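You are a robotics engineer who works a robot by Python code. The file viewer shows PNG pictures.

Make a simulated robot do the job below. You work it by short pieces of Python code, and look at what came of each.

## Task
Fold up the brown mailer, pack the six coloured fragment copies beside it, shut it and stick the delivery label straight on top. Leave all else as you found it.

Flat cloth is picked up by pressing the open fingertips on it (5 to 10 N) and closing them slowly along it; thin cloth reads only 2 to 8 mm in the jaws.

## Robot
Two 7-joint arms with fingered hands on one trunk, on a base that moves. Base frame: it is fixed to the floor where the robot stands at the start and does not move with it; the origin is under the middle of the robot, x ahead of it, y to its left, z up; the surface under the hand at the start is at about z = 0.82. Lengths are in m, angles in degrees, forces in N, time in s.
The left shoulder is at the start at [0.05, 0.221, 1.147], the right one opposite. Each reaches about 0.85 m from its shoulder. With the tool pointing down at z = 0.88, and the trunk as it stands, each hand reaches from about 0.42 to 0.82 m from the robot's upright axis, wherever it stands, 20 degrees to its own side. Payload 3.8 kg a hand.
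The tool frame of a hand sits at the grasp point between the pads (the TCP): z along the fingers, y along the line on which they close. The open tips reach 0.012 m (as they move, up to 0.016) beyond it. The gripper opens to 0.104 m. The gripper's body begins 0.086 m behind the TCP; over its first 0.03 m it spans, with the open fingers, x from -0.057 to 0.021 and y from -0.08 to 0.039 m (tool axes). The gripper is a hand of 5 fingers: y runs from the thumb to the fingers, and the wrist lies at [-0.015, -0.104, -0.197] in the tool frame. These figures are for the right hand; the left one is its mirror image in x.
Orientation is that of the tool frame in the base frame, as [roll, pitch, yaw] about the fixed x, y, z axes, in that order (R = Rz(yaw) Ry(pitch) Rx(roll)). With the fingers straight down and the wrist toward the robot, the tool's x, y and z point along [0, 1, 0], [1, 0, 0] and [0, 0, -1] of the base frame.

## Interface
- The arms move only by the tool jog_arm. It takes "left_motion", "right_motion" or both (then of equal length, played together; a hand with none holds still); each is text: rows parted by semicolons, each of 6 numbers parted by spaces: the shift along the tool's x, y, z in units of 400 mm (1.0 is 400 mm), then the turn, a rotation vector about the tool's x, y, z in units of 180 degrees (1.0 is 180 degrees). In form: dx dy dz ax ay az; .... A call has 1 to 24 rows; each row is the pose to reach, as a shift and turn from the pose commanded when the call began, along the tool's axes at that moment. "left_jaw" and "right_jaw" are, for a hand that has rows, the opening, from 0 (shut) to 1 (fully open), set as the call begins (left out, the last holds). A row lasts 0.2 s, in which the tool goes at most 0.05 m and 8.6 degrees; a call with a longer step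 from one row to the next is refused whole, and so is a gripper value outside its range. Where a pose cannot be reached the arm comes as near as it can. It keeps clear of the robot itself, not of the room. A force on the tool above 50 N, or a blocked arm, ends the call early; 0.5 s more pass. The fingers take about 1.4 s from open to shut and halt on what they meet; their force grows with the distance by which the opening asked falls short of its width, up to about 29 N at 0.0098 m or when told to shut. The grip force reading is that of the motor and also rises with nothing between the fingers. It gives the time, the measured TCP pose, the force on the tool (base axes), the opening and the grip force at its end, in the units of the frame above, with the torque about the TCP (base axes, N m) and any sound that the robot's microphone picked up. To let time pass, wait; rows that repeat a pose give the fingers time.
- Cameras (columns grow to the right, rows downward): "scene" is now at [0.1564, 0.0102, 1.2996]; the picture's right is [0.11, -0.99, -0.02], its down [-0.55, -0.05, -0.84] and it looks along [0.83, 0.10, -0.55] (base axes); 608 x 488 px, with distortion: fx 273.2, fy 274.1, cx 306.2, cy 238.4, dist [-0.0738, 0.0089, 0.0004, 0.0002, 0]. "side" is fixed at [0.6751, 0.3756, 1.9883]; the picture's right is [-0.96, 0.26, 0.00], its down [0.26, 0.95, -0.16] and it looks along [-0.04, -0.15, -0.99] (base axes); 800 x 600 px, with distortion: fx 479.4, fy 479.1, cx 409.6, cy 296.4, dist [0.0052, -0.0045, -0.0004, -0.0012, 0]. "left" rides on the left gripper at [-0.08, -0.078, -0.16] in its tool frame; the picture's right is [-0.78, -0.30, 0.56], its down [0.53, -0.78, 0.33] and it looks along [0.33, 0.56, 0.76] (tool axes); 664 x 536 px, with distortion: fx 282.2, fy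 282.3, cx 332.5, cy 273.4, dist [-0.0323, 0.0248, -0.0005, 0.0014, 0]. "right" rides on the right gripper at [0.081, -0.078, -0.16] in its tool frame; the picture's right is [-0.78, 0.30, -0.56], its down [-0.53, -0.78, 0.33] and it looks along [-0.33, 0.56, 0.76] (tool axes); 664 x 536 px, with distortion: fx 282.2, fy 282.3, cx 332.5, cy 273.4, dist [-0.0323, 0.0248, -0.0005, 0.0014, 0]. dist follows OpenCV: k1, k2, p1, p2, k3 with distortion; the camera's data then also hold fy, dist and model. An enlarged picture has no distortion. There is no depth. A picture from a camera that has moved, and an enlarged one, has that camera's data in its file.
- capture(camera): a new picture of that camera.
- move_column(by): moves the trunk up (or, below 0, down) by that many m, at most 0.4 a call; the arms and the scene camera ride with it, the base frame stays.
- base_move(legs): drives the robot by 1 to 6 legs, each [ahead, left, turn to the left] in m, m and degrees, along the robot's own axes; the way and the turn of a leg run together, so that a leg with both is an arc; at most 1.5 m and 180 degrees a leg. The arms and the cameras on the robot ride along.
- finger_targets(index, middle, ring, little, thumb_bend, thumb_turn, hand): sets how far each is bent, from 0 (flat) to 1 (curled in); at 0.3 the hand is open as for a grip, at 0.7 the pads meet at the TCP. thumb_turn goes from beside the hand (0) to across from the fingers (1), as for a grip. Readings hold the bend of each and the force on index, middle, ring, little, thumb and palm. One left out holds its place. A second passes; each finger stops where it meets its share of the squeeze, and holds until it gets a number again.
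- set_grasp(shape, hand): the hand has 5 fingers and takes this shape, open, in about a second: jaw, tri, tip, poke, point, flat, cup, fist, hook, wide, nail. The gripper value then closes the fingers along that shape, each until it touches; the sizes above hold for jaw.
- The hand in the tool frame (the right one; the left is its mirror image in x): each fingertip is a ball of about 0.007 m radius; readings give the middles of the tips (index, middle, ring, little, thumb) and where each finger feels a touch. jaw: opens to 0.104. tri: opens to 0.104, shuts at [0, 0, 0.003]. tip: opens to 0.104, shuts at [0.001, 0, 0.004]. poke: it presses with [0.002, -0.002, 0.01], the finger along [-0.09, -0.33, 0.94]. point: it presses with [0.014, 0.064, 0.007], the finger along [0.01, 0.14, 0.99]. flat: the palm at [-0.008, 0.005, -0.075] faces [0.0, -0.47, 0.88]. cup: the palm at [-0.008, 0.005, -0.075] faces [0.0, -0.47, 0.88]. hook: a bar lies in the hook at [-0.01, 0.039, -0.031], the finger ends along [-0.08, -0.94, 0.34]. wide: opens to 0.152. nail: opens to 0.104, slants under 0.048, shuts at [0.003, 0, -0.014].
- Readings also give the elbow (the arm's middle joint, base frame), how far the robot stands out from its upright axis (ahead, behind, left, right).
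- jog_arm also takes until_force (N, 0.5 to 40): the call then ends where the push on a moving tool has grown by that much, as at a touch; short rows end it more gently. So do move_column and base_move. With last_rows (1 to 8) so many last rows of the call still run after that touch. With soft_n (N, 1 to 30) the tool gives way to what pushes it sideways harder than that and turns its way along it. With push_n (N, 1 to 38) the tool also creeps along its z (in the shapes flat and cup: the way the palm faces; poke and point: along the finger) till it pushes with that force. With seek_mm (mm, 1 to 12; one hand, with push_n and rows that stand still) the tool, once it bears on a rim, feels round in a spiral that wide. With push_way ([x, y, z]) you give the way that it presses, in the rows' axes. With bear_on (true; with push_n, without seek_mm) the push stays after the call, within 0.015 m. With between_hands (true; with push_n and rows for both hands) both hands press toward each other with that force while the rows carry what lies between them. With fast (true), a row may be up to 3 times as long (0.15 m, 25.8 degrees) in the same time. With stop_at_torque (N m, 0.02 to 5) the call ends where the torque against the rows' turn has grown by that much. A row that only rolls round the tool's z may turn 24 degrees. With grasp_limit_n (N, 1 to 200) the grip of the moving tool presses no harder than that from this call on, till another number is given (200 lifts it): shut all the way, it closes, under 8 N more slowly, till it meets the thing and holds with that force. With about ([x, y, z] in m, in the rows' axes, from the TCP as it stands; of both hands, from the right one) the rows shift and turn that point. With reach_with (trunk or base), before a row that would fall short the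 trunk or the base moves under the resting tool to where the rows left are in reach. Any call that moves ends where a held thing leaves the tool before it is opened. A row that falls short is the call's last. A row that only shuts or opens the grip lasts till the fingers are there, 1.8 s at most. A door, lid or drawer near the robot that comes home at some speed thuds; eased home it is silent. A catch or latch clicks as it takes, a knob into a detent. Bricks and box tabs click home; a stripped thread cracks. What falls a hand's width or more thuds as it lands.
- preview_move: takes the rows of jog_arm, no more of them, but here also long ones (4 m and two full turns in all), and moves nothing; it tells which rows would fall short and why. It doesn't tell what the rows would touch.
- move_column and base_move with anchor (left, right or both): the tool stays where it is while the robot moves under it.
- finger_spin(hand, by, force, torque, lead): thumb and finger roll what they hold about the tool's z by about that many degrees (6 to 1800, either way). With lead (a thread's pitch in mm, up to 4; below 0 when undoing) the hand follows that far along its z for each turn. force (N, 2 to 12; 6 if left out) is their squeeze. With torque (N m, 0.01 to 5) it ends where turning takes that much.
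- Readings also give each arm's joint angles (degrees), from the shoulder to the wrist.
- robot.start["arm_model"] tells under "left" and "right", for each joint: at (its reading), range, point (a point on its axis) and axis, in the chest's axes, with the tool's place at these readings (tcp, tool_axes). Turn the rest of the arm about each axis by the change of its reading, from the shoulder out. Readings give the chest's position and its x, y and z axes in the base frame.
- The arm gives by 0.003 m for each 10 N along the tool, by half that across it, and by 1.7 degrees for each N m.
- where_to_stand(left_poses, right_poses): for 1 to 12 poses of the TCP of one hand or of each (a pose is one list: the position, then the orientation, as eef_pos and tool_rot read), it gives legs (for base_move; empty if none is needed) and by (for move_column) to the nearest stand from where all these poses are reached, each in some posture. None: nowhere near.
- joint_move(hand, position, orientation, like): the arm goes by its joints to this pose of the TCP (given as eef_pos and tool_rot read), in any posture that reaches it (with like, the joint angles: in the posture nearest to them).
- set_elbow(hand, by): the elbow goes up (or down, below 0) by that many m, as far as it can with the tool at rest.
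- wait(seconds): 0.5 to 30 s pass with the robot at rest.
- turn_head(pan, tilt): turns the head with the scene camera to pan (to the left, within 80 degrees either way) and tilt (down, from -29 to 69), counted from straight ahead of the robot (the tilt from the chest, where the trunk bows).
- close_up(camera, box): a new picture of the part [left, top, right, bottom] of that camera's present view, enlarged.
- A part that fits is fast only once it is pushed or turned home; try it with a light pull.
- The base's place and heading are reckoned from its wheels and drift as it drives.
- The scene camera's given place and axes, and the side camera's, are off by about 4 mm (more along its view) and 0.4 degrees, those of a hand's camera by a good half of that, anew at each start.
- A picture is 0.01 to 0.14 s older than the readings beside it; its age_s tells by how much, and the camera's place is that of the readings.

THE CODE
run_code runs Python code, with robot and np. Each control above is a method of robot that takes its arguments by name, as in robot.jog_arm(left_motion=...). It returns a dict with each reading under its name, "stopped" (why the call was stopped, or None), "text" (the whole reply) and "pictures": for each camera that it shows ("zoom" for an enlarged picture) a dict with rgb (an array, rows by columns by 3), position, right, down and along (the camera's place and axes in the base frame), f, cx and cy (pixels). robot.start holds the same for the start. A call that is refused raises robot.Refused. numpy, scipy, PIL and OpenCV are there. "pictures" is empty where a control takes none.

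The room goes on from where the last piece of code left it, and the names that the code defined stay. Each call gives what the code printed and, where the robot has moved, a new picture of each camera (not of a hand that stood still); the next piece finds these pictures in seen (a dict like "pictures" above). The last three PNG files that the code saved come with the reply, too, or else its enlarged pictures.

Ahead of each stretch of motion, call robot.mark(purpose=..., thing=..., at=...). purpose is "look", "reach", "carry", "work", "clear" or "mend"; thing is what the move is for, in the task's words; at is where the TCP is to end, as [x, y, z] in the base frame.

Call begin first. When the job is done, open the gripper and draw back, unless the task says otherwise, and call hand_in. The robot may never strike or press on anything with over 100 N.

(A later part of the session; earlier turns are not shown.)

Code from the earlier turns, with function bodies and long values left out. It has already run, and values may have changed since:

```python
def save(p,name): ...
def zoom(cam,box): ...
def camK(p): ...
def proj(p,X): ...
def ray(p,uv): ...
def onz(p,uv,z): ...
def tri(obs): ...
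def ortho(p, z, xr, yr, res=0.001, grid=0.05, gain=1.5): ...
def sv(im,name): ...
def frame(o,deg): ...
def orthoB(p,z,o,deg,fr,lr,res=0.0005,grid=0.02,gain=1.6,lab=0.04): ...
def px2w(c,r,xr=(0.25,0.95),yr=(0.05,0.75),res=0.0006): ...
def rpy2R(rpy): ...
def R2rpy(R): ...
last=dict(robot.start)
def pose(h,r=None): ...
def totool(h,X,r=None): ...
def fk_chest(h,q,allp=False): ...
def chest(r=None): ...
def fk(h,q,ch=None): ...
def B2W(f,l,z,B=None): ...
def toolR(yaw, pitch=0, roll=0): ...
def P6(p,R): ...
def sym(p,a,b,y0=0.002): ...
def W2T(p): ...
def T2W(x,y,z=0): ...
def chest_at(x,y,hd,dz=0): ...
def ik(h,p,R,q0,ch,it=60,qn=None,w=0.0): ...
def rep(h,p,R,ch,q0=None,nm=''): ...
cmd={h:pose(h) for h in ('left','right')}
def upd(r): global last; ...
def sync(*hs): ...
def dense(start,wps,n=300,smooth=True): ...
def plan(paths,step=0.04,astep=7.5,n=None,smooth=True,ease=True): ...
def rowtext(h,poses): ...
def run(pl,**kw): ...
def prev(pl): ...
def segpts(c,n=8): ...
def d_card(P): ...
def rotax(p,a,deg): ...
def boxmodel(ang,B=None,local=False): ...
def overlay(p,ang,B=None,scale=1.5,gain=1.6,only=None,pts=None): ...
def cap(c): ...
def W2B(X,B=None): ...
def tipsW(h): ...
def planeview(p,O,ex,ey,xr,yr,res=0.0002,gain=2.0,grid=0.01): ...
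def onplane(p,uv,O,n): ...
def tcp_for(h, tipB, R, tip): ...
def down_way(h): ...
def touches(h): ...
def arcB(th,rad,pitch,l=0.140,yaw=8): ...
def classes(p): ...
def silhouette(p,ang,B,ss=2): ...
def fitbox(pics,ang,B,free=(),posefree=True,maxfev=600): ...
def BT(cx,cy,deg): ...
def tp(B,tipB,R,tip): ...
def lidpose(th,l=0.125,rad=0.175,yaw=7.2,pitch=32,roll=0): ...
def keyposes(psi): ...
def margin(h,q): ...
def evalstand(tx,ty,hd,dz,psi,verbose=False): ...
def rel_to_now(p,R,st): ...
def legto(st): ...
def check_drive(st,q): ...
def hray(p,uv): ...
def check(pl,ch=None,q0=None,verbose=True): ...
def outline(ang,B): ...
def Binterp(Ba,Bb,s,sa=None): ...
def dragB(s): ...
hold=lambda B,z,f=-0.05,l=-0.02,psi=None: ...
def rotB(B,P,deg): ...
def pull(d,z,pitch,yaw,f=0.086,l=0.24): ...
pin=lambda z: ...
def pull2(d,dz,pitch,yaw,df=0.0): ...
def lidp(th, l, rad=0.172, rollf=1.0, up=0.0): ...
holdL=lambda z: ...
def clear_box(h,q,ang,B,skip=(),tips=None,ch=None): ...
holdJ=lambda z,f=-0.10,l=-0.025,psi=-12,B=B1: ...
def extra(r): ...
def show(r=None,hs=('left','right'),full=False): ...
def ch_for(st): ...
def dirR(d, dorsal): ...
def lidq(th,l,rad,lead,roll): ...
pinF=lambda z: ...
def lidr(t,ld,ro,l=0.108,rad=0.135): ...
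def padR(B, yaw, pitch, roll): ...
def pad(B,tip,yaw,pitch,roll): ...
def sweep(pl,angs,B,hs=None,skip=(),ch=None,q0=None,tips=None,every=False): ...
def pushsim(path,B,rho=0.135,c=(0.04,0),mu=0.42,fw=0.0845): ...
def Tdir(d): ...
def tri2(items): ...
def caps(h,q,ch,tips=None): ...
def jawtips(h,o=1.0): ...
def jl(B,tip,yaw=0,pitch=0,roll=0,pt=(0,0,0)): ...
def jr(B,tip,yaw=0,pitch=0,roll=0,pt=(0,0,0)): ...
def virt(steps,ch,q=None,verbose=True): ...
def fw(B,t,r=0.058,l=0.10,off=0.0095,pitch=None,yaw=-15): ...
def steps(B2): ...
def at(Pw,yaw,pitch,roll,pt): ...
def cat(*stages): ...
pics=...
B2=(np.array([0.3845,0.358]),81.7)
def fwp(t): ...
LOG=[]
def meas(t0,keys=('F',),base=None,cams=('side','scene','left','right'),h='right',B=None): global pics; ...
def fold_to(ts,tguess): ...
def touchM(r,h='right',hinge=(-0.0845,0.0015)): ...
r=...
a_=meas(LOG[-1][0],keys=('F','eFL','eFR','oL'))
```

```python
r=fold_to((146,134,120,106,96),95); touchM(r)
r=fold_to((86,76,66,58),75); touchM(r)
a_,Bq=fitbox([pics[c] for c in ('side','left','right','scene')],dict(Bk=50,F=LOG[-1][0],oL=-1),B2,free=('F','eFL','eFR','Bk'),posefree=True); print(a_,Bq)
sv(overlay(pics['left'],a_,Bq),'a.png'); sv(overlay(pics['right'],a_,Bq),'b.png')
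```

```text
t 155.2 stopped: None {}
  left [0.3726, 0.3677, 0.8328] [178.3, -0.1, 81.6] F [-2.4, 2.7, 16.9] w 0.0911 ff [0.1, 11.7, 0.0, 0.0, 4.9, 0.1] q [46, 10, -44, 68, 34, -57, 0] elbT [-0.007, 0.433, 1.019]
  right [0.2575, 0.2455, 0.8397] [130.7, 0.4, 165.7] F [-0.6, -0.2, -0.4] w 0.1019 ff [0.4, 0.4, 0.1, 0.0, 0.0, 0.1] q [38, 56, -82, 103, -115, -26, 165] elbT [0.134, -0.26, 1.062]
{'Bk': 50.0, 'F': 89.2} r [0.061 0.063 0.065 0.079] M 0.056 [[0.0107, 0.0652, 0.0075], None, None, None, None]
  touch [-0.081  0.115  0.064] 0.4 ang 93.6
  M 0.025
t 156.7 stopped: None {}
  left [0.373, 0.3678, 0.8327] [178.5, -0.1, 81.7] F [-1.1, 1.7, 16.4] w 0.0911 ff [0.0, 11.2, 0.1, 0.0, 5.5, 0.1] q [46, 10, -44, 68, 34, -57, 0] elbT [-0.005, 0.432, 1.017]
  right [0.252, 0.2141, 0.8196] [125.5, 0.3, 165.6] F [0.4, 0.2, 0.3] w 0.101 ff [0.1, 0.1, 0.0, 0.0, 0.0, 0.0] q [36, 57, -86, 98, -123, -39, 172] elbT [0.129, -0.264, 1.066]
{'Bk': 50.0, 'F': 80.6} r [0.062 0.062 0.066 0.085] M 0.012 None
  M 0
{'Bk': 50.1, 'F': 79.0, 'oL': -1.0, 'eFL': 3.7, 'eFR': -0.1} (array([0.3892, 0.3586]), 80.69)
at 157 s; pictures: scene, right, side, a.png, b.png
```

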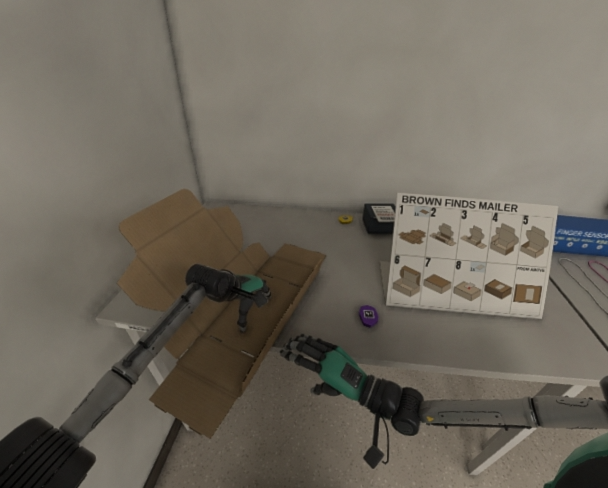

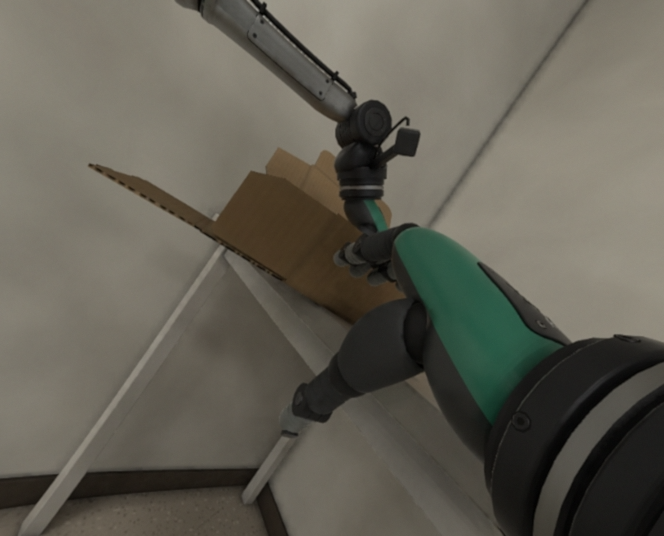

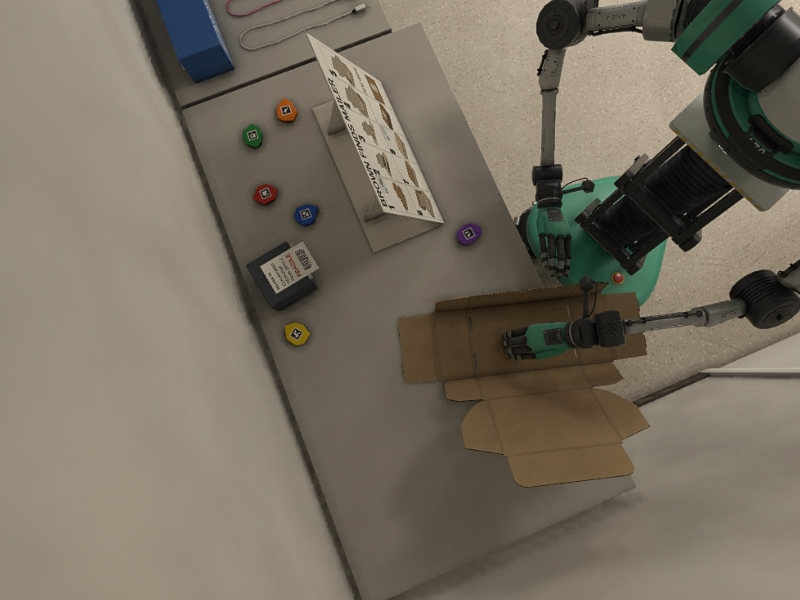

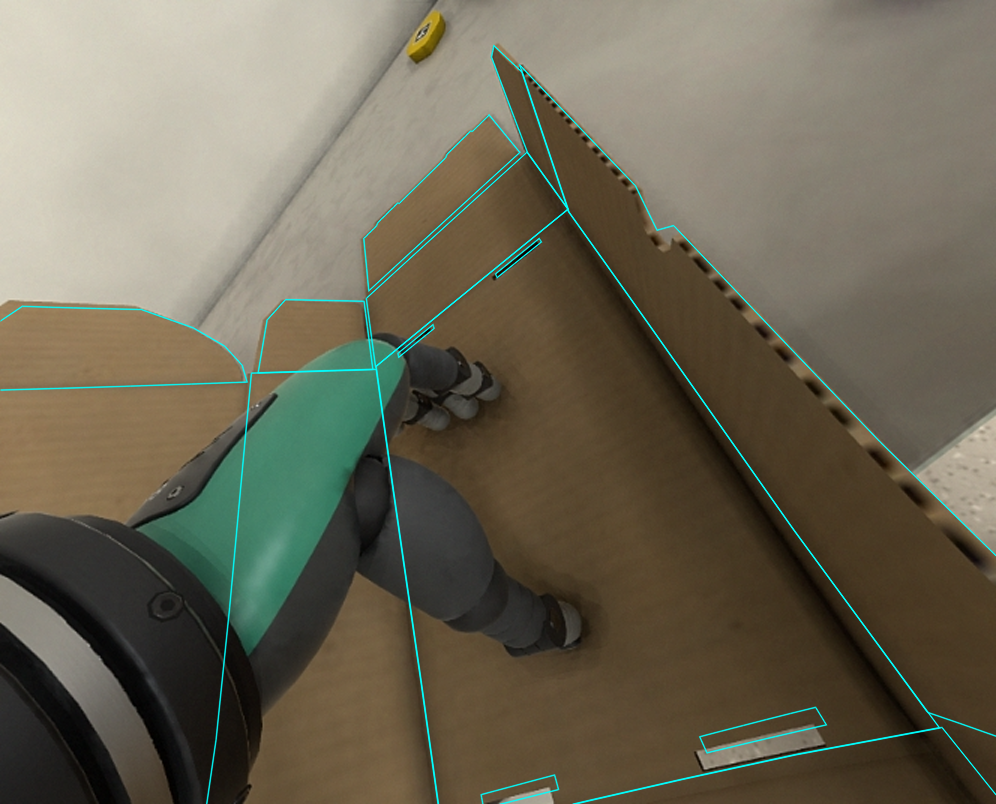

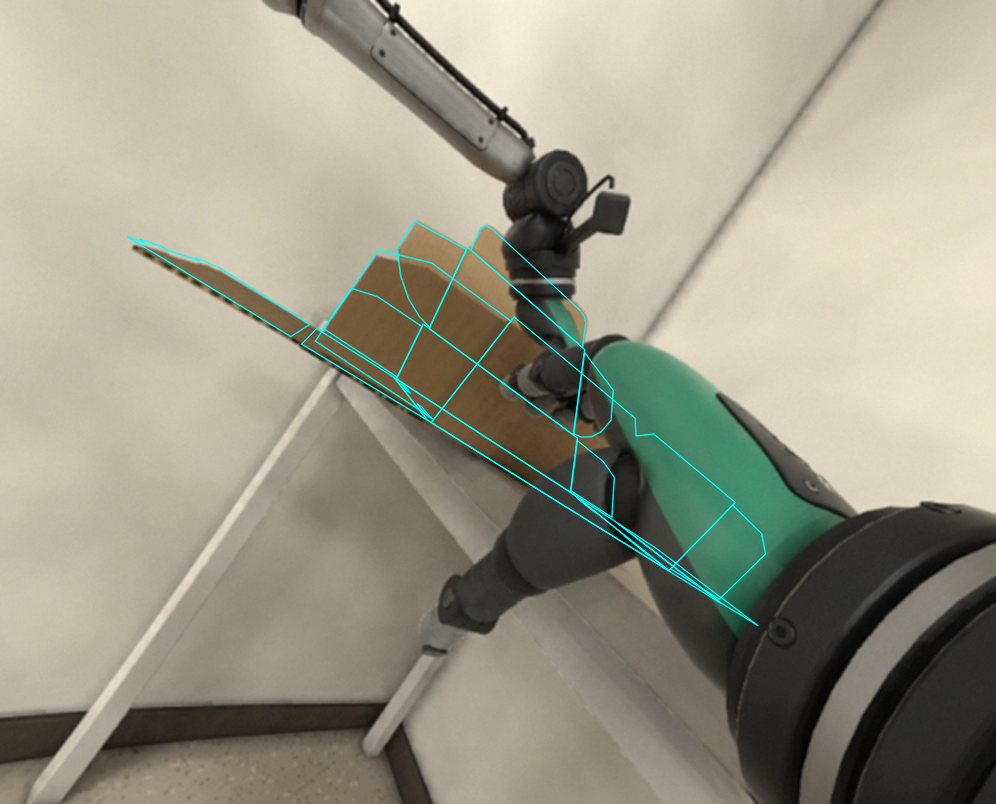

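```python
B2=(np.array([0.387,0.359]),80.7); A2=dict(Bk=50,F=79); sync()
def rtips(w):  # right/left tips for an opening in m
    return jawtips('right',np.clip((w-0.001)/0.104,0,1))
def fpinch(B,al,r=0.046,l=0.0,up=0):
    a_=np.radians(al); return jr(B,(-0.0845-(r+up)*np.cos(a_),l,0.0015+(r+up)*np.sin(a_)),0,90-al,0,(0,-0.0005,0.0035))
LC=jawtips('left',0)
def earpose(B,front,side,al,be,r,s,R,tips,gap=0.0):
    # hand pose whose nearest fingertip touches the ear's outer face at (r,s); front: True for a front ear; side +1 left
    sg=-1 if front else 1; a_=np.radians(al); b_=np.radians(be)
    er=np.array([sg*np.cos(a_),0,np.sin(a_)]); nin=np.array([-sg*np.sin(a_),0,np.cos(a_)]); el_=np.array([0,side,0.])
    es=el_*np.cos(b_)+nin*np.sin(b_); nout=el_*np.sin(b_)-nin*np.cos(b_)
    P=np.array([sg*0.0845,side*0.1255,0.0015])+r*er+s*es+nout*(0.0082+gap)
    O,ef,el=frame(*B); M=np.array([ef,el,[0,0,1]]); tb=(tips[:4]@R.T)@M.T
    d=tb@nout; w=np.exp(-(d-d.min())/0.004); w/=w.sum(); c=w@tb; c+=nout*(d.min()-c@nout)
    return B2W(*(P-c),B=B),R
RE=toolR(B2[1]-90,40,0)
st0=earpose(B2,True,1,79,0,0.04,0.062,RE,LC,gap=0.012)
pl=plan({'left':[jl(B2,(0.008,0.05,0.045),0,6),jl(B2,(-0.02,0.20,0.055),0,25),jl(B2,(-0.11,0.262,0.045),0,38),(st0[0]+B2W(0,0.03,0,B2)-B2W(0,0,0,B2),RE),st0],
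         'right':[jr(B2,(-0.165,0.06,0.085),-4,40),jr(B2,(-0.125,0.005,0.125),0,22),fpinch(B2,79,up=0.05),fpinch(B2,79)]},step=0.04)
sv_t=(last['left_fingertips'],last['right_fingertips'])
last['left_fingertips']=jawtips('left',0.3).tolist(); last['right_fingertips']=rtips(0.055).tolist()
q=check(pl); sweep(pl,A2,B2,every=True)
last['left_fingertips'],last['right_fingertips']=sv_t
print(prev(pl)[:200]); print(np.round(W2B(st0[0]+LC@RE.T,B2),3))
```

```text
12 rows {'ik_left': (-0.0, 11, 0.0), 'lim_left': (11.121, 7), 'ik_right': (-0.005, 5, 1.7), 'lim_right': (0.0, 1), 'wall': (0.153, 5, 'left', 'elbow'), 'backwall': (0.549, 11, 'right', 'f3'), 'card': (0.162, 11, 'right', 'j6'), 'table': (0.054, 0, 'right', 'j6'), 'hands': (0.112, 3, 'f0', 'f0')} {'left': [-18, 20, -33, 120, -2, -14, 6], 'right': [89, 44, -112, 88, -74, 17, 157]}
left [(0, 0.014, 'thumb', 'base'), (1, 0.031, 'thumb', 'base'), (2, 0.033, 'thumb', 'base'), (3, 0.034, 'thumb', 'oL'), (4, 0.034, 'thumb', 'oL'), (5, 0.033, 'thumb', 'iL'), (6, 0.029, 'thumb', 'iL'), (7, 0.024, 'f0', 'eFL'), (8, 0.025, 'f1', 'eFL'), (9, 0.015, 'f2', 'eFL'), (10, 0.007, 'f3', 'eFL'), (11, 0.005, 'f3', 'eFL')]
right [(0, 0.042, 'f1', 'F'), (1, 0.037, 'f1', 'F'), (2, 0.034, 'f0', 'F'), (3, 0.036, 'f0', 'F'), (4, 0.039, 'f0', 'F'), (5, 0.042, 'f0', 'F'), (6, 0.047, 'f0', 'F'), (7, 0.046, 'f0', 'F'), (8, 0.036, 'f1', 'F'), (9, 0.028, 'thumb', 'F'), (10, 0.025, 'thumb', 'F'), (11, 0.027, 'f0', 'F')]
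right hand would fall short: row 6, 7 (row 6: joint 3, 7 at its end (1 is at the shoulder); short by 0.028 m and 5.0 degrees; another posture of the arm reaches the last pose; with reach_with the robo
[[-0.16   0.18   0.023]
 [-0.143  0.18   0.023]
 [-0.127  0.181  0.027]
 [-0.112  0.188  0.037]
 [-0.154  0.192  0.014]]
at 159 s; pictures: scene, side
```

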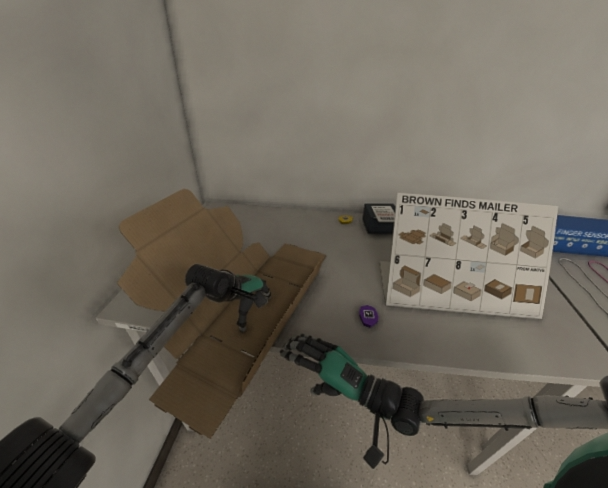

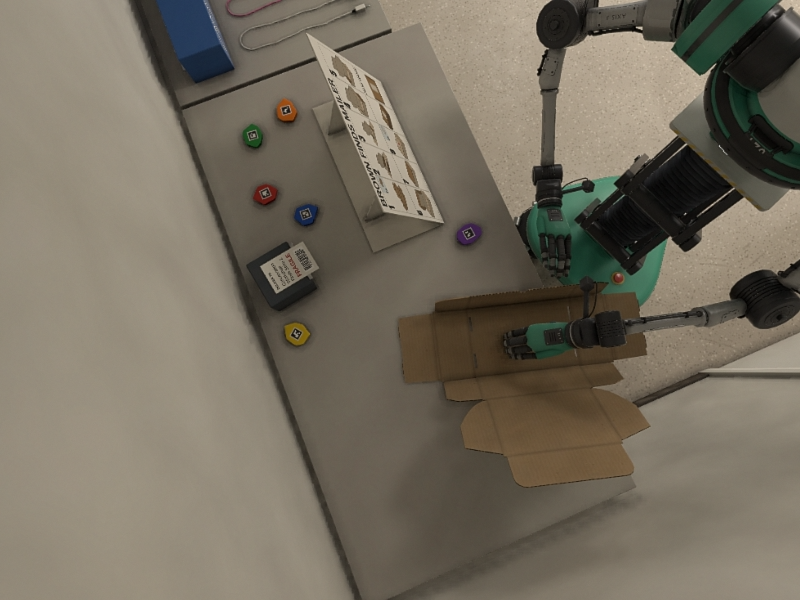

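```python
WL=[jl(B2,(0.008,0.05,0.045),0,6),jl(B2,(-0.02,0.20,0.06),0,25),jl(B2,(-0.12,0.262,0.05),0,38)]
st0=earpose(B2,True,1,79,0,0.047,0.062,RE,LC,gap=0.012)
WL+=[(st0[0]+B2W(0,0.03,0,B2)-B2W(0,0,0,B2),RE),st0]
for y1,y2,p1,p2 in ((-20,-20,38,18),(-30,-20,30,12),(-15,-12,25,10),(8,5,45,25)):
    pl=plan({'left':WL,'right':[jr(B2,(-0.175,0.07,0.075),y1,p1),jr(B2,(-0.125,0.01,0.125),y2,p2),fpinch(B2,79,up=0.05),fpinch(B2,79)]},step=0.04)
    q=np.array(last['right_joint angles']); o=[]
    for p,R in pl['right']:
        q=ik('right',p,R,q,chest())[0]; o.append(np.round(q[4:]).astype(int).tolist())
    print(y1,y2,o,np.round(q)); print('   ',prev(pl)[:150])
```

```text
-20 -20 [[-118, -35, 166], [-101, -26, 152], [-73, -21, 126], [-40, -23, 101], [-8, -23, 79], [19, -26, 62], [39, -28, 50], [56, -22, 34], [81, -16, 11], [106, -19, -18], [107, -17, -23], [108, -16, -24]] [  90.   43. -114.   88.  108.  -16.  -24.]
    every row is in reach
left fingertips at the last pose, as now bent (base frame): [[0.221, 0.222, 0.877], [0.224, 0.239, 0.876], [0.225, 0.256, 0.879]
-30 -20 [[-117, -35, 166], [-100, -28, 150], [-74, -24, 125], [-46, -28, 103], [-25, -36, 88], [-4, -37, 74], [21, -36, 57], [44, -38, 40], [59, -35, 26], [73, -31, 8], [89, -30, -12], [92, -28, -18], [92, -26, -20]] [ 75.  46. -93.  88.  92. -26. -20.]
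    every row is in reach
left fingertips at the last pose, as now bent (base frame): [[0.221, 0.222, 0.877], [0.224, 0.239, 0.876], [0.225, 0.256, 0.879]
-15 -12 [[-119, -35, 168], [-108, -25, 159], [-85, -15, 138], [-43, -15, 103], [-13, -19, 83], [14, -20, 66], [36, -19, 54], [60, -15, 43], [98, -8, 6], [112, -17, -22], [113, -15, -25], [113, -14, -27]] [  93.   42. -119.   88.  113.  -14.  -27.]
    every row is in reach
left fingertips at the last pose, as now bent (base frame): [[0.221, 0.222, 0.877], [0.224, 0.239, 0.876], [0.225, 0.256, 0.879]
8 5 [[-120, -40, 172], [-104, -49, 172], [-102, -45, 172], [-100, -36, 172], [-94, -27, 172], [-87, -20, 172], [-52, 20, 124], [-61, 19, 138], [-68, 19, 151], [-73, 19, 160], [-72, 17, 157], [-71, 16, 155]] [  91.   43. -115.   88.  -71.   16.  155.]
    right hand would fall short: row 3, 4, 5, 6, 7, 8, 9, 10, 11, 12 (row 3: joint 3, 7 at its end (1 is at the shoulder); short by 0.023 m and 5.0 degree
at 161 s; pictures: scene, side
```

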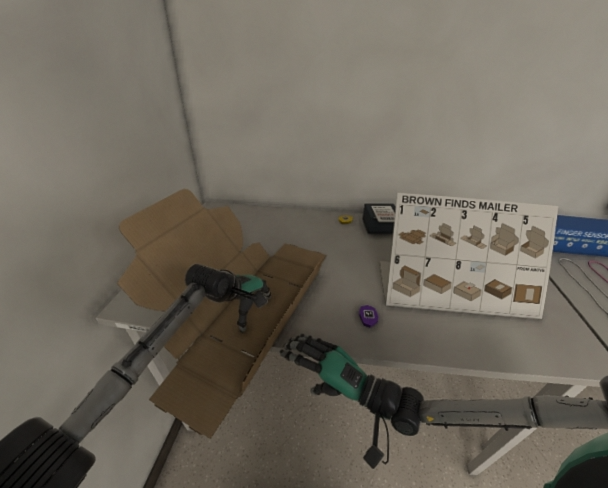

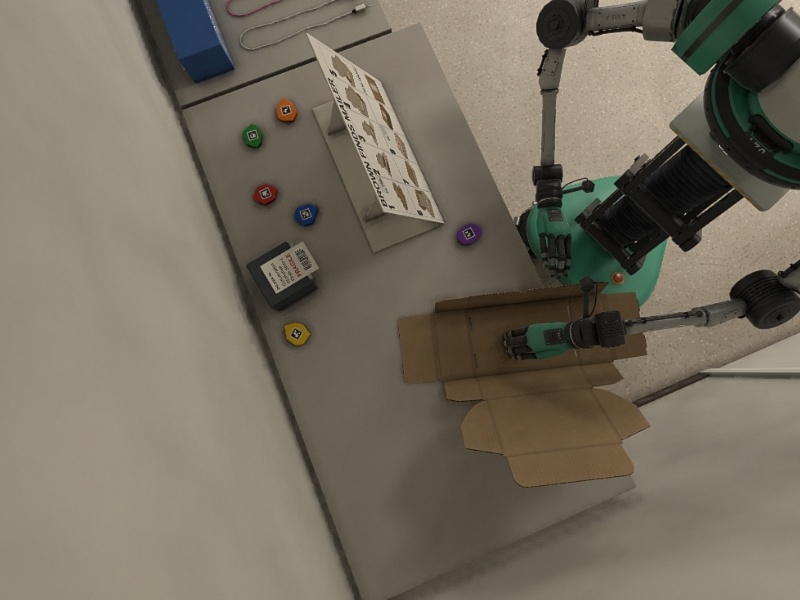

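```python
sync(); cmd['left']=(cmd['left'][0]-[0,0,0.0055],cmd['left'][1])
pl=plan({'left':WL,'right':[jr(B2,(-0.175,0.07,0.075),-30,30),jr(B2,(-0.125,0.01,0.125),-20,12),fpinch(B2,79,up=0.05),fpinch(B2,79)]},step=0.036,astep=7)
sv_t=(last['left_fingertips'],last['right_fingertips'])
last['left_fingertips']=jawtips('left',0.2).tolist(); last['right_fingertips']=rtips(0.055).tolist()
q=check(pl); sweep(pl,A2,B2)
last['left_fingertips'],last['right_fingertips']=sv_t
pv=prev(pl); print(pv[:60])
if pv.startswith('every row'):
    robot.mark(purpose='reach',thing='brown mailer',at=list(map(float,pl['right'][-1][0])))
    r=run(pl,left_jaw=0.03,right_jaw=0.36); show(r)
    for h in pl: print(h,np.round(pose(h)[0]-pl[h][-1][0],4))
    sync()
    pics={c:cap(c) for c in ['scene','side','left','right']}
    for sel in (['left'],['right'],['side']): print(sel,fitbox([pics[c] for c in sel],A2,B2,free=('F',),posefree=True))
    sv(overlay(pics['left'],A2,B2),'a.png'); sv(overlay(pics['right'],A2,B2),'b.png')
```

```text
14 rows {'ik_left': (-0.0, 13, 0.0), 'lim_left': (9.411, 9), 'ik_right': (-0.0, 13, 0.0), 'lim_right': (5.901, 0), 'wall': (0.152, 6, 'left', 'elbow'), 'backwall': (0.549, 13, 'right', 'f3'), 'card': (0.163, 13, 'right', 'j6'), 'table': (0.065, 0, 'right', 'palm2'), 'hands': (0.113, 0, 'cam', 'f1')} {'left': [-18, 20, -33, 121, -2, -15, 6], 'right': [75, 46, -93, 88, 92, -26, -20]}
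left [(13, 0.006, 'f3', 'eFL'), (0, 0.008, 'thumb', 'base'), (12, 0.009, 'f3', 'eFL'), (11, 0.019, 'f3', 'eFL'), (8, 0.026, 'f0', 'eFL')]
right [(12, 0.026, 'thumb', 'F'), (13, 0.027, 'f0', 'F'), (11, 0.031, 'f0', 'F'), (6, 0.033, 'f0', 'F'), (10, 0.035, 'f1', 'F')]
every row is in reach
left fingertips at the last pose, as n
t 167.5 stopped: None {}
  left [0.1736, 0.2345, 0.8467] [141.6, 0.6, 80.5] F [0.1, -0.2, 0.0] w 0.0036 ff [0.0, 0.1, 0.1, 0.0, 0.0, 0.0] q [-18, 21, -33, 122, -1, -17, 6] elbT [-0.303, 0.386, 0.95]
  right [0.3739, 0.2667, 0.8715] [169.0, -0.4, 170.7] F [0.1, -0.2, -0.5] w 0.0545 ff [0.1, 0.1, 0.0, 0.0, 0.0, 0.0] q [74, 46, -92, 88, 92, -27, -20] elbT [0.219, -0.191, 1.144]
left [-0.0032 -0.0015 -0.0016]
right [ 0.002  -0.0001  0.0013]
['left'] ({'Bk': 50.0, 'F': 78.9}, (array([0.3998, 0.3545]), 81.57))
['right'] ({'Bk': 50.0, 'F': 84.2}, (array([0.3888, 0.3625]), 80.96))
['side'] ({'Bk': 50.0, 'F': 79.0}, (array([0.3856, 0.3614]), 81.95))
at 168 s; pictures: scene, right, left, side, a.png, b.png
```

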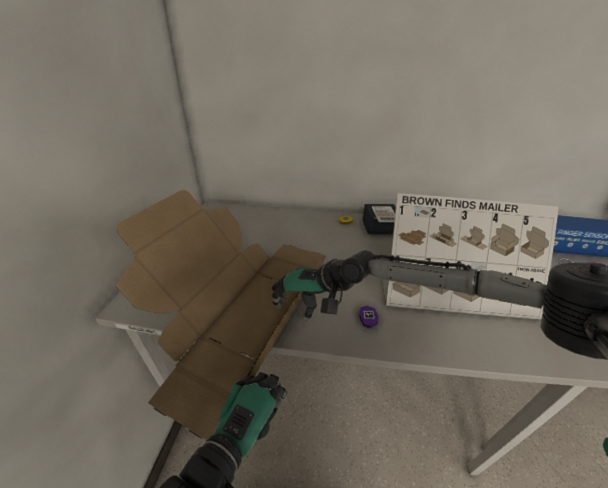

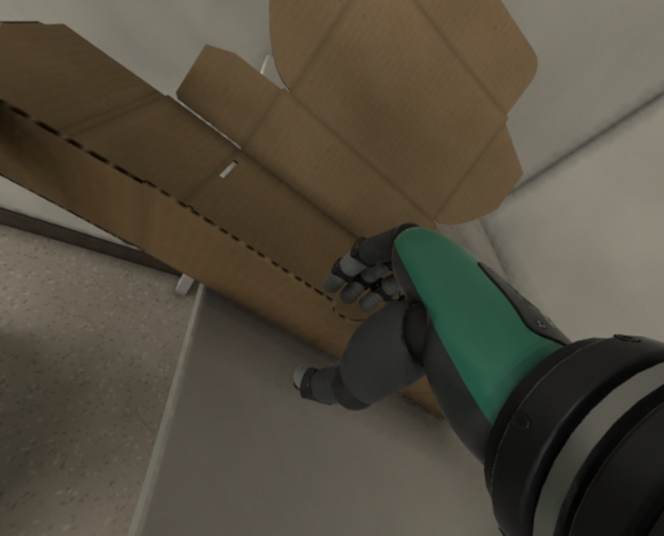

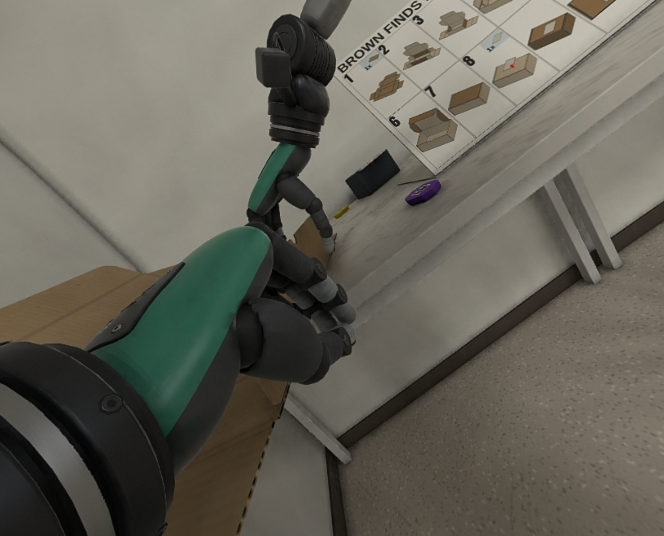

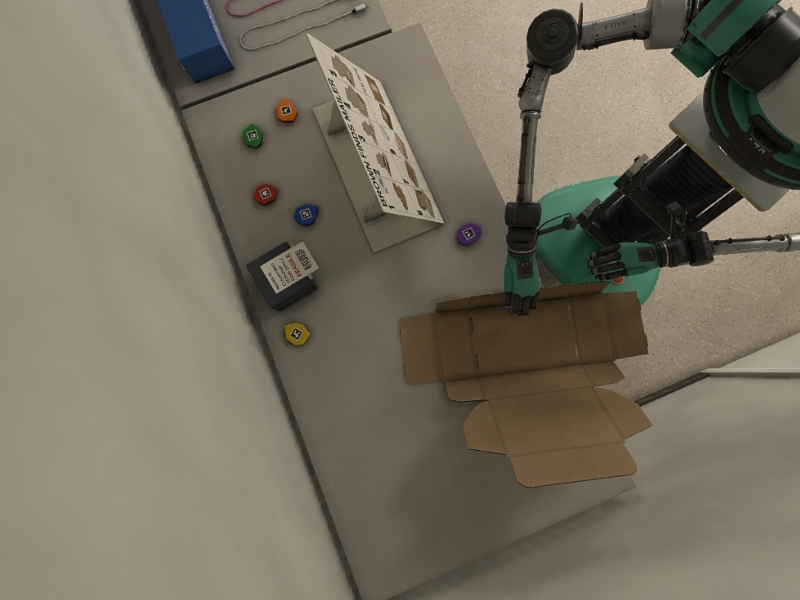

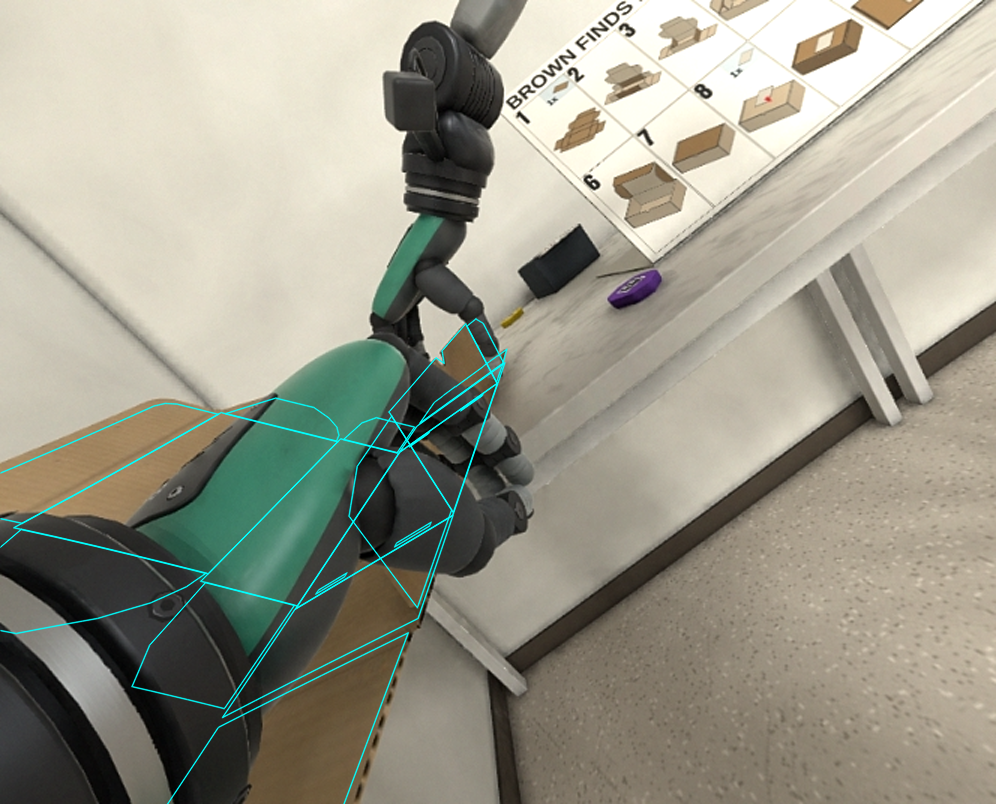

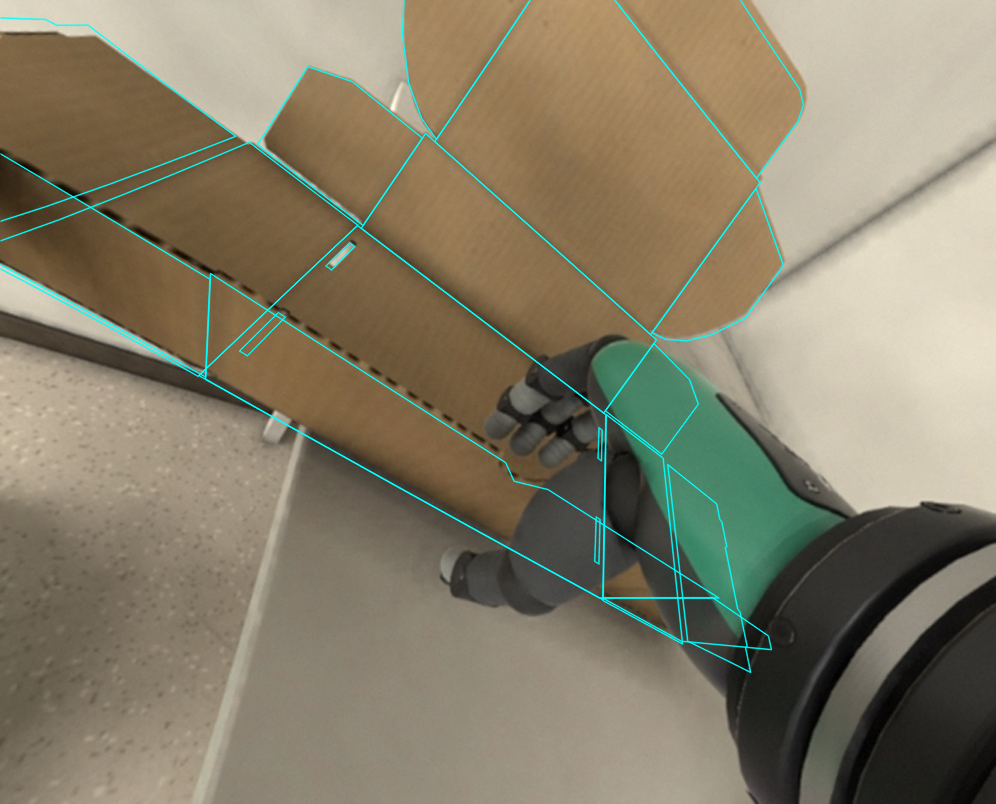

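```python
robot.mark(purpose='work',thing='brown mailer',at=list(map(float,cmd['right'][0])))
r=run({'right':[cmd['right']]*4},right_jaw=0,push_n=13,bear_on=True); show(r); print(r.get('right_touch'),r.get('right_grasp_force'),last['right_fingertips'])
print(np.round(W2B(tipsW('right'),B2),4))
pics={c:cap(c) for c in ['scene','side','left','right']}
for sel in (['right'],['side']): print(sel,fitbox([pics[c] for c in sel],dict(A2,oL=-1),B2,free=('F',),posefree=True))
sv(overlay(pics['right'],A2,B2),'b.png')
```

```text
t 170.5 stopped: None {}
  left [0.1738, 0.235, 0.8481] [141.5, 0.4, 80.5] F [0.0, -0.1, 0.0] w 0.0034 ff [0.0, 0.0, 0.1, 0.1, 0.0, 0.0] q [-18, 21, -33, 122, -1, -17, 6] elbT [-0.303, 0.386, 0.95]
  right [0.3743, 0.2685, 0.8669] [168.5, -0.1, 170.9] F [-1.3, -2.2, 9.7] w 0.0 ff [15.4, 7.4, 5.4, 2.1, 29.6, 0.0] q [73, 45, -91, 87, 92, -26, -22] elbT [0.219, -0.188, 1.139]
[[0.006, -0.0001, 0.0041], [-0.0098, -0.0009, 0.0044], [-0.0276, -0.001, 0.0005], [-0.0427, -0.0033, -0.0118], [0.0004, -0.0045, 0.002]] 29.0 [[0.0059, 0.0038, 0.003], [-0.01, 0.0034, 0.0026], [-0.0284, 0.0028, -0.0003], [-0.0427, 0.0026, -0.0126], [-0.0002, -0.0081, 0.0029]]
[[-0.0871  0.0038  0.0447]
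 [-0.0875 -0.0121  0.045 ]
 [-0.0886 -0.0305  0.0477]
 [-0.0912 -0.0448  0.0597]
 [-0.0987 -0.0023  0.0424]]
['right'] ({'Bk': 50.0, 'F': 82.7, 'oL': -1.0}, (array([0.3878, 0.3636]), 79.83))
['side'] ({'Bk': 50.0, 'F': 73.3, 'oL': -1.0}, (array([0.3858, 0.3621]), 81.49))
at 171 s; pictures: scene, right, side, b.png
```

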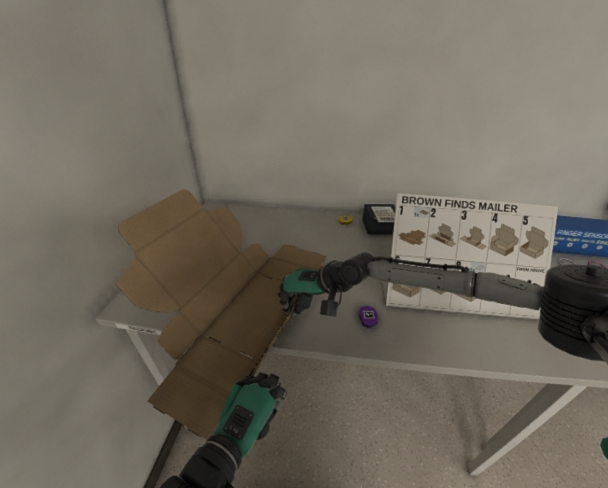

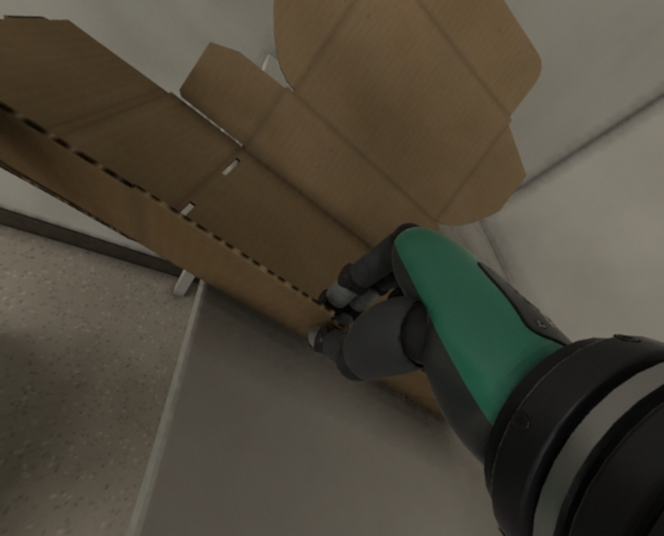

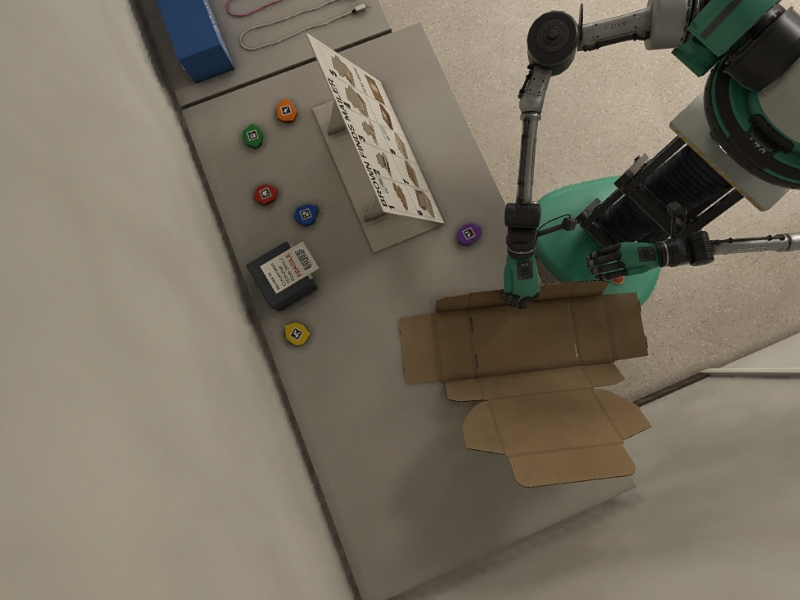

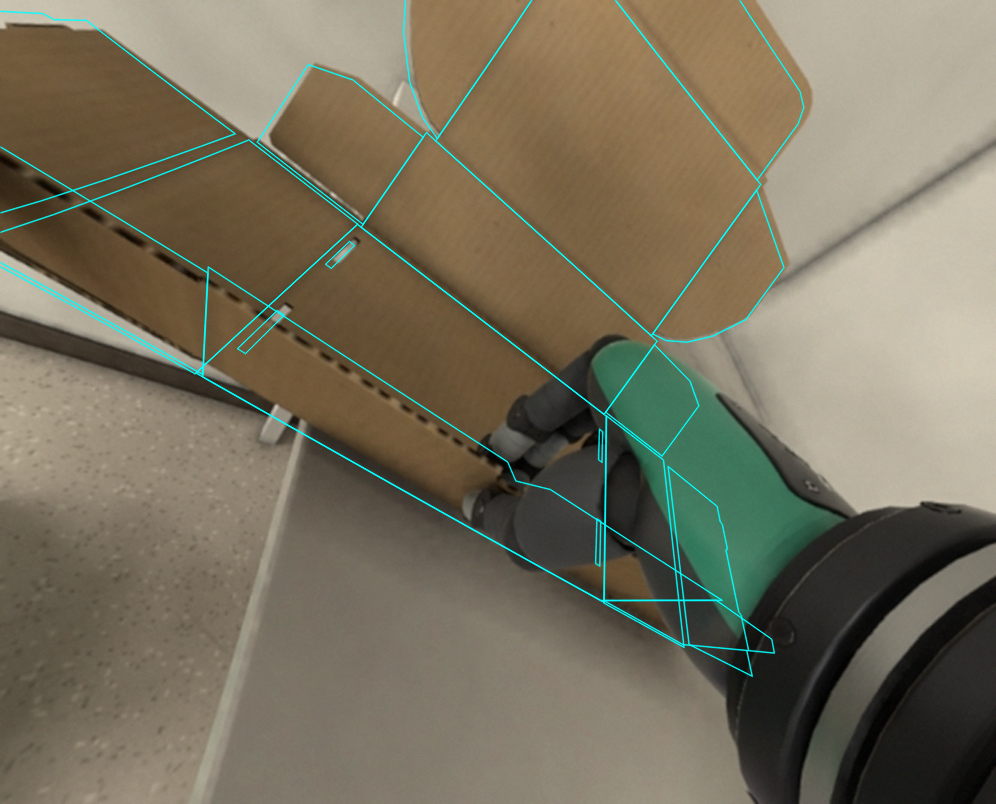

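```python
B2=(np.array([0.3875,0.363]),80.5); A2=dict(Bk=50,F=75); sync('left')
LC=np.array(last['left_fingertips']); print(LC)
bes=(0,14,28,42,56,70,84,98,112,124,132)
EF=[earpose(B2,True,1,75,b,np.interp(b,[0,60,135],[0.047,0.03,0.03]),0.058,RE,LC,gap=0.0) for b in bes]
pl={'left':EF}; q=check(pl); sweep(pl,[dict(A2,eFL=b) for b in bes],B2,every=True); sweep(pl,[dict(A2,eFL=b) for b in bes],B2,skip=('eFL',),every=True)
for p,R in EF: print(np.round(W2B(p,B2),3),end=' ')
print(prev(pl)[:100])
```

```text
[[-0.0067  0.0077  0.0042]
 [ 0.0117  0.0094  0.0044]
 [ 0.027   0.0087 -0.0002]
 [ 0.0424  0.0112 -0.0122]
 [ 0.0001 -0.0101  0.0024]]
11 rows {'ik_left': (-0.0, 10, 0.0), 'lim_left': (23.695, 0), 'wall': (0.189, 7, 'left', 'elbow'), 'backwall': (0.551, 0, 'right', 'f3'), 'card': (0.159, 0, 'right', 'j6'), 'table': (0.083, 10, 'left', 'thenar'), 'hands': (0.078, 10, 'f0', 'f0')} {'left': [11, 30, -37, 104, 16, -14, 12]}
left [(0, -0.007, 'f3', 'eFL'), (1, -0.005, 'f3', 'eFL'), (2, -0.003, 'f3', 'eFL'), (3, -0.002, 'f3', 'eFL'), (4, -0.001, 'f2', 'eFL'), (5, -0.005, 'f2', 'eFL'), (6, -0.006, 'f1', 'eFL'), (7, -0.004, 'f1', 'eFL'), (8, 0.001, 'f0', 'eFL'), (9, 0.001, 'f0', 'eFL'), (10, 0.001, 'f0', 'eFL')]
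left [(0, 0.041, 'f2', 'oL'), (1, 0.031, 'f2', 'oL'), (2, 0.026, 'f2', 'oL'), (3, 0.018, 'thumb', 'oL'), (4, 0.012, 'thumb', 'oL'), (5, 0.017, 'thumb', 'oL'), (6, 0.023, 'thumb', 'oL'), (7, 0.025, 'thumb', 'oL'), (8, 0.025, 'thumb', 'base'), (9, 0.025, 'thumb', 'base'), (10, 0.024, 'thumb', 'base')]
[-0.147  0.184  0.028] [-0.132  0.185  0.028] [-0.118  0.182  0.028] [-0.103  0.176  0.028] [-0.089  0.168  0.029] [-0.071  0.159  0.034] [-0.053  0.149  0.04 ] [-0.04   0.136  0.043] [-0.035  0.122  0.043] [-0.036  0.109  0.042] [-0.039  0.102  0.041] every row is in reach
left fingertips at the last pose, as now bent (base frame): [[0.288, 0.334, 0.
at 171 s; pictures: scene, side
```

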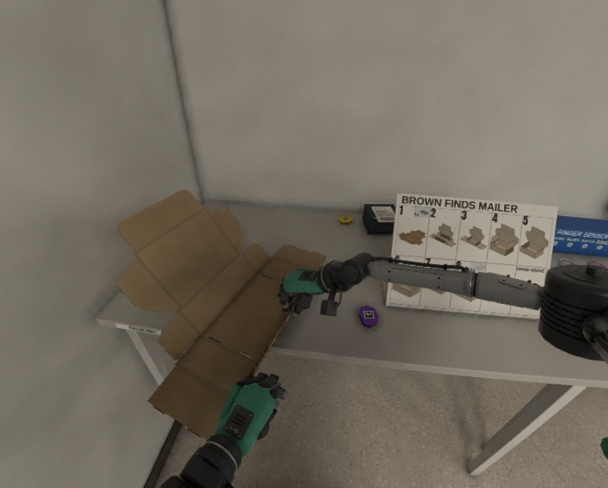

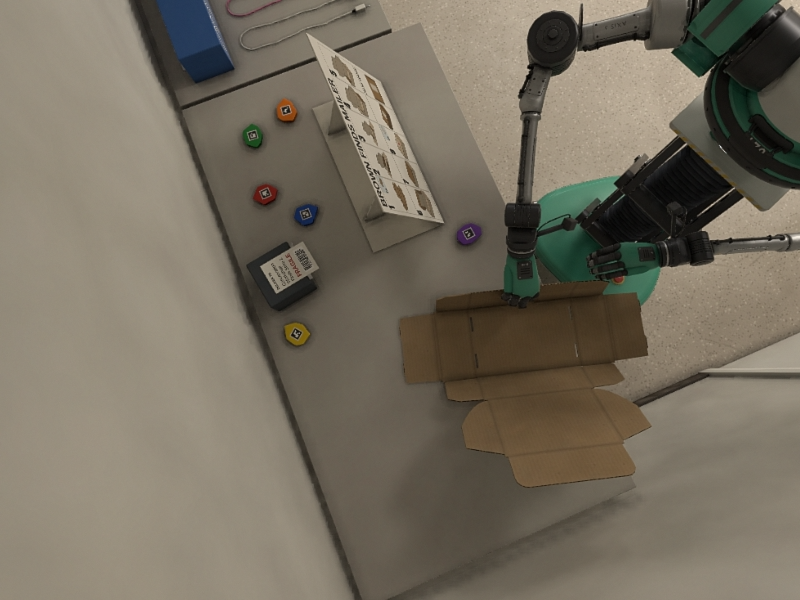

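```python
def touches(r,h,B):
    p,R=pose(h)
    for i,(t_,f_) in enumerate(zip(r.get(h+'_touch') or [],last[h+'_finger forces'])):
        if t_ is not None: print('  touch',h,i,np.round(W2B(p+R@np.array(t_),B),4),f_)
def zoomB(cam,Pw,w,nm,ang=None,B=None,gain=1.7,pts=None,scale=1.2,only=None):
    pc=cap(cam); u=proj(pc,np.array([Pw]))[0]; H,Wd=np.asarray(pc['rgb']).shape[:2]
    x0=int(np.clip(u[0]-w,0,Wd-2*w)); y0=int(np.clip(u[1]-w*0.78,0,H-1.56*w))
    z=zoom(cam,[x0,y0,int(x0+2*w),int(y0+1.56*w)]); sv(overlay(z,ang,B,scale=scale,gain=gain,pts=pts,only=only),nm); return z
robot.mark(purpose='work',thing='brown mailer',at=list(map(float,EF[-1][0])))
r=run({'left':EF}); show(r); touches(r,'left',B2)
zs=zoomB('side',B2W(-0.03,0.1,0.04,B2),80,'a.png',dict(A2,eFL=132),B2)
zr=zoomB('right',B2W(-0.05,0.1,0.04,B2),200,'b.png',dict(A2,eFL=132),B2)
```

```text
t 173.8 stopped: None {}
  left [0.2797, 0.3418, 0.8607] [139.8, 0.1, 81.0] F [0.2, 0.8, -0.1] w 0.0032 ff [0.8, 0.0, 0.0, 0.0, 0.1, 0.0] q [11, 30, -37, 104, 16, -14, 12] elbT [-0.187, 0.469, 0.966]
  right [0.3736, 0.2697, 0.866] [168.4, -0.2, 170.8] F [-0.4, -2.1, 12.9] w 0.0 ff [17.8, 8.8, 5.0, 0.2, 29.0, 0.0] q [73, 45, -91, 87, 92, -26, -22] elbT [0.217, -0.187, 1.138]
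  touch left 0 [-0.0489  0.087   0.0383] 0.8
at 174 s; pictures: scene, left, side, a.png, b.png
```

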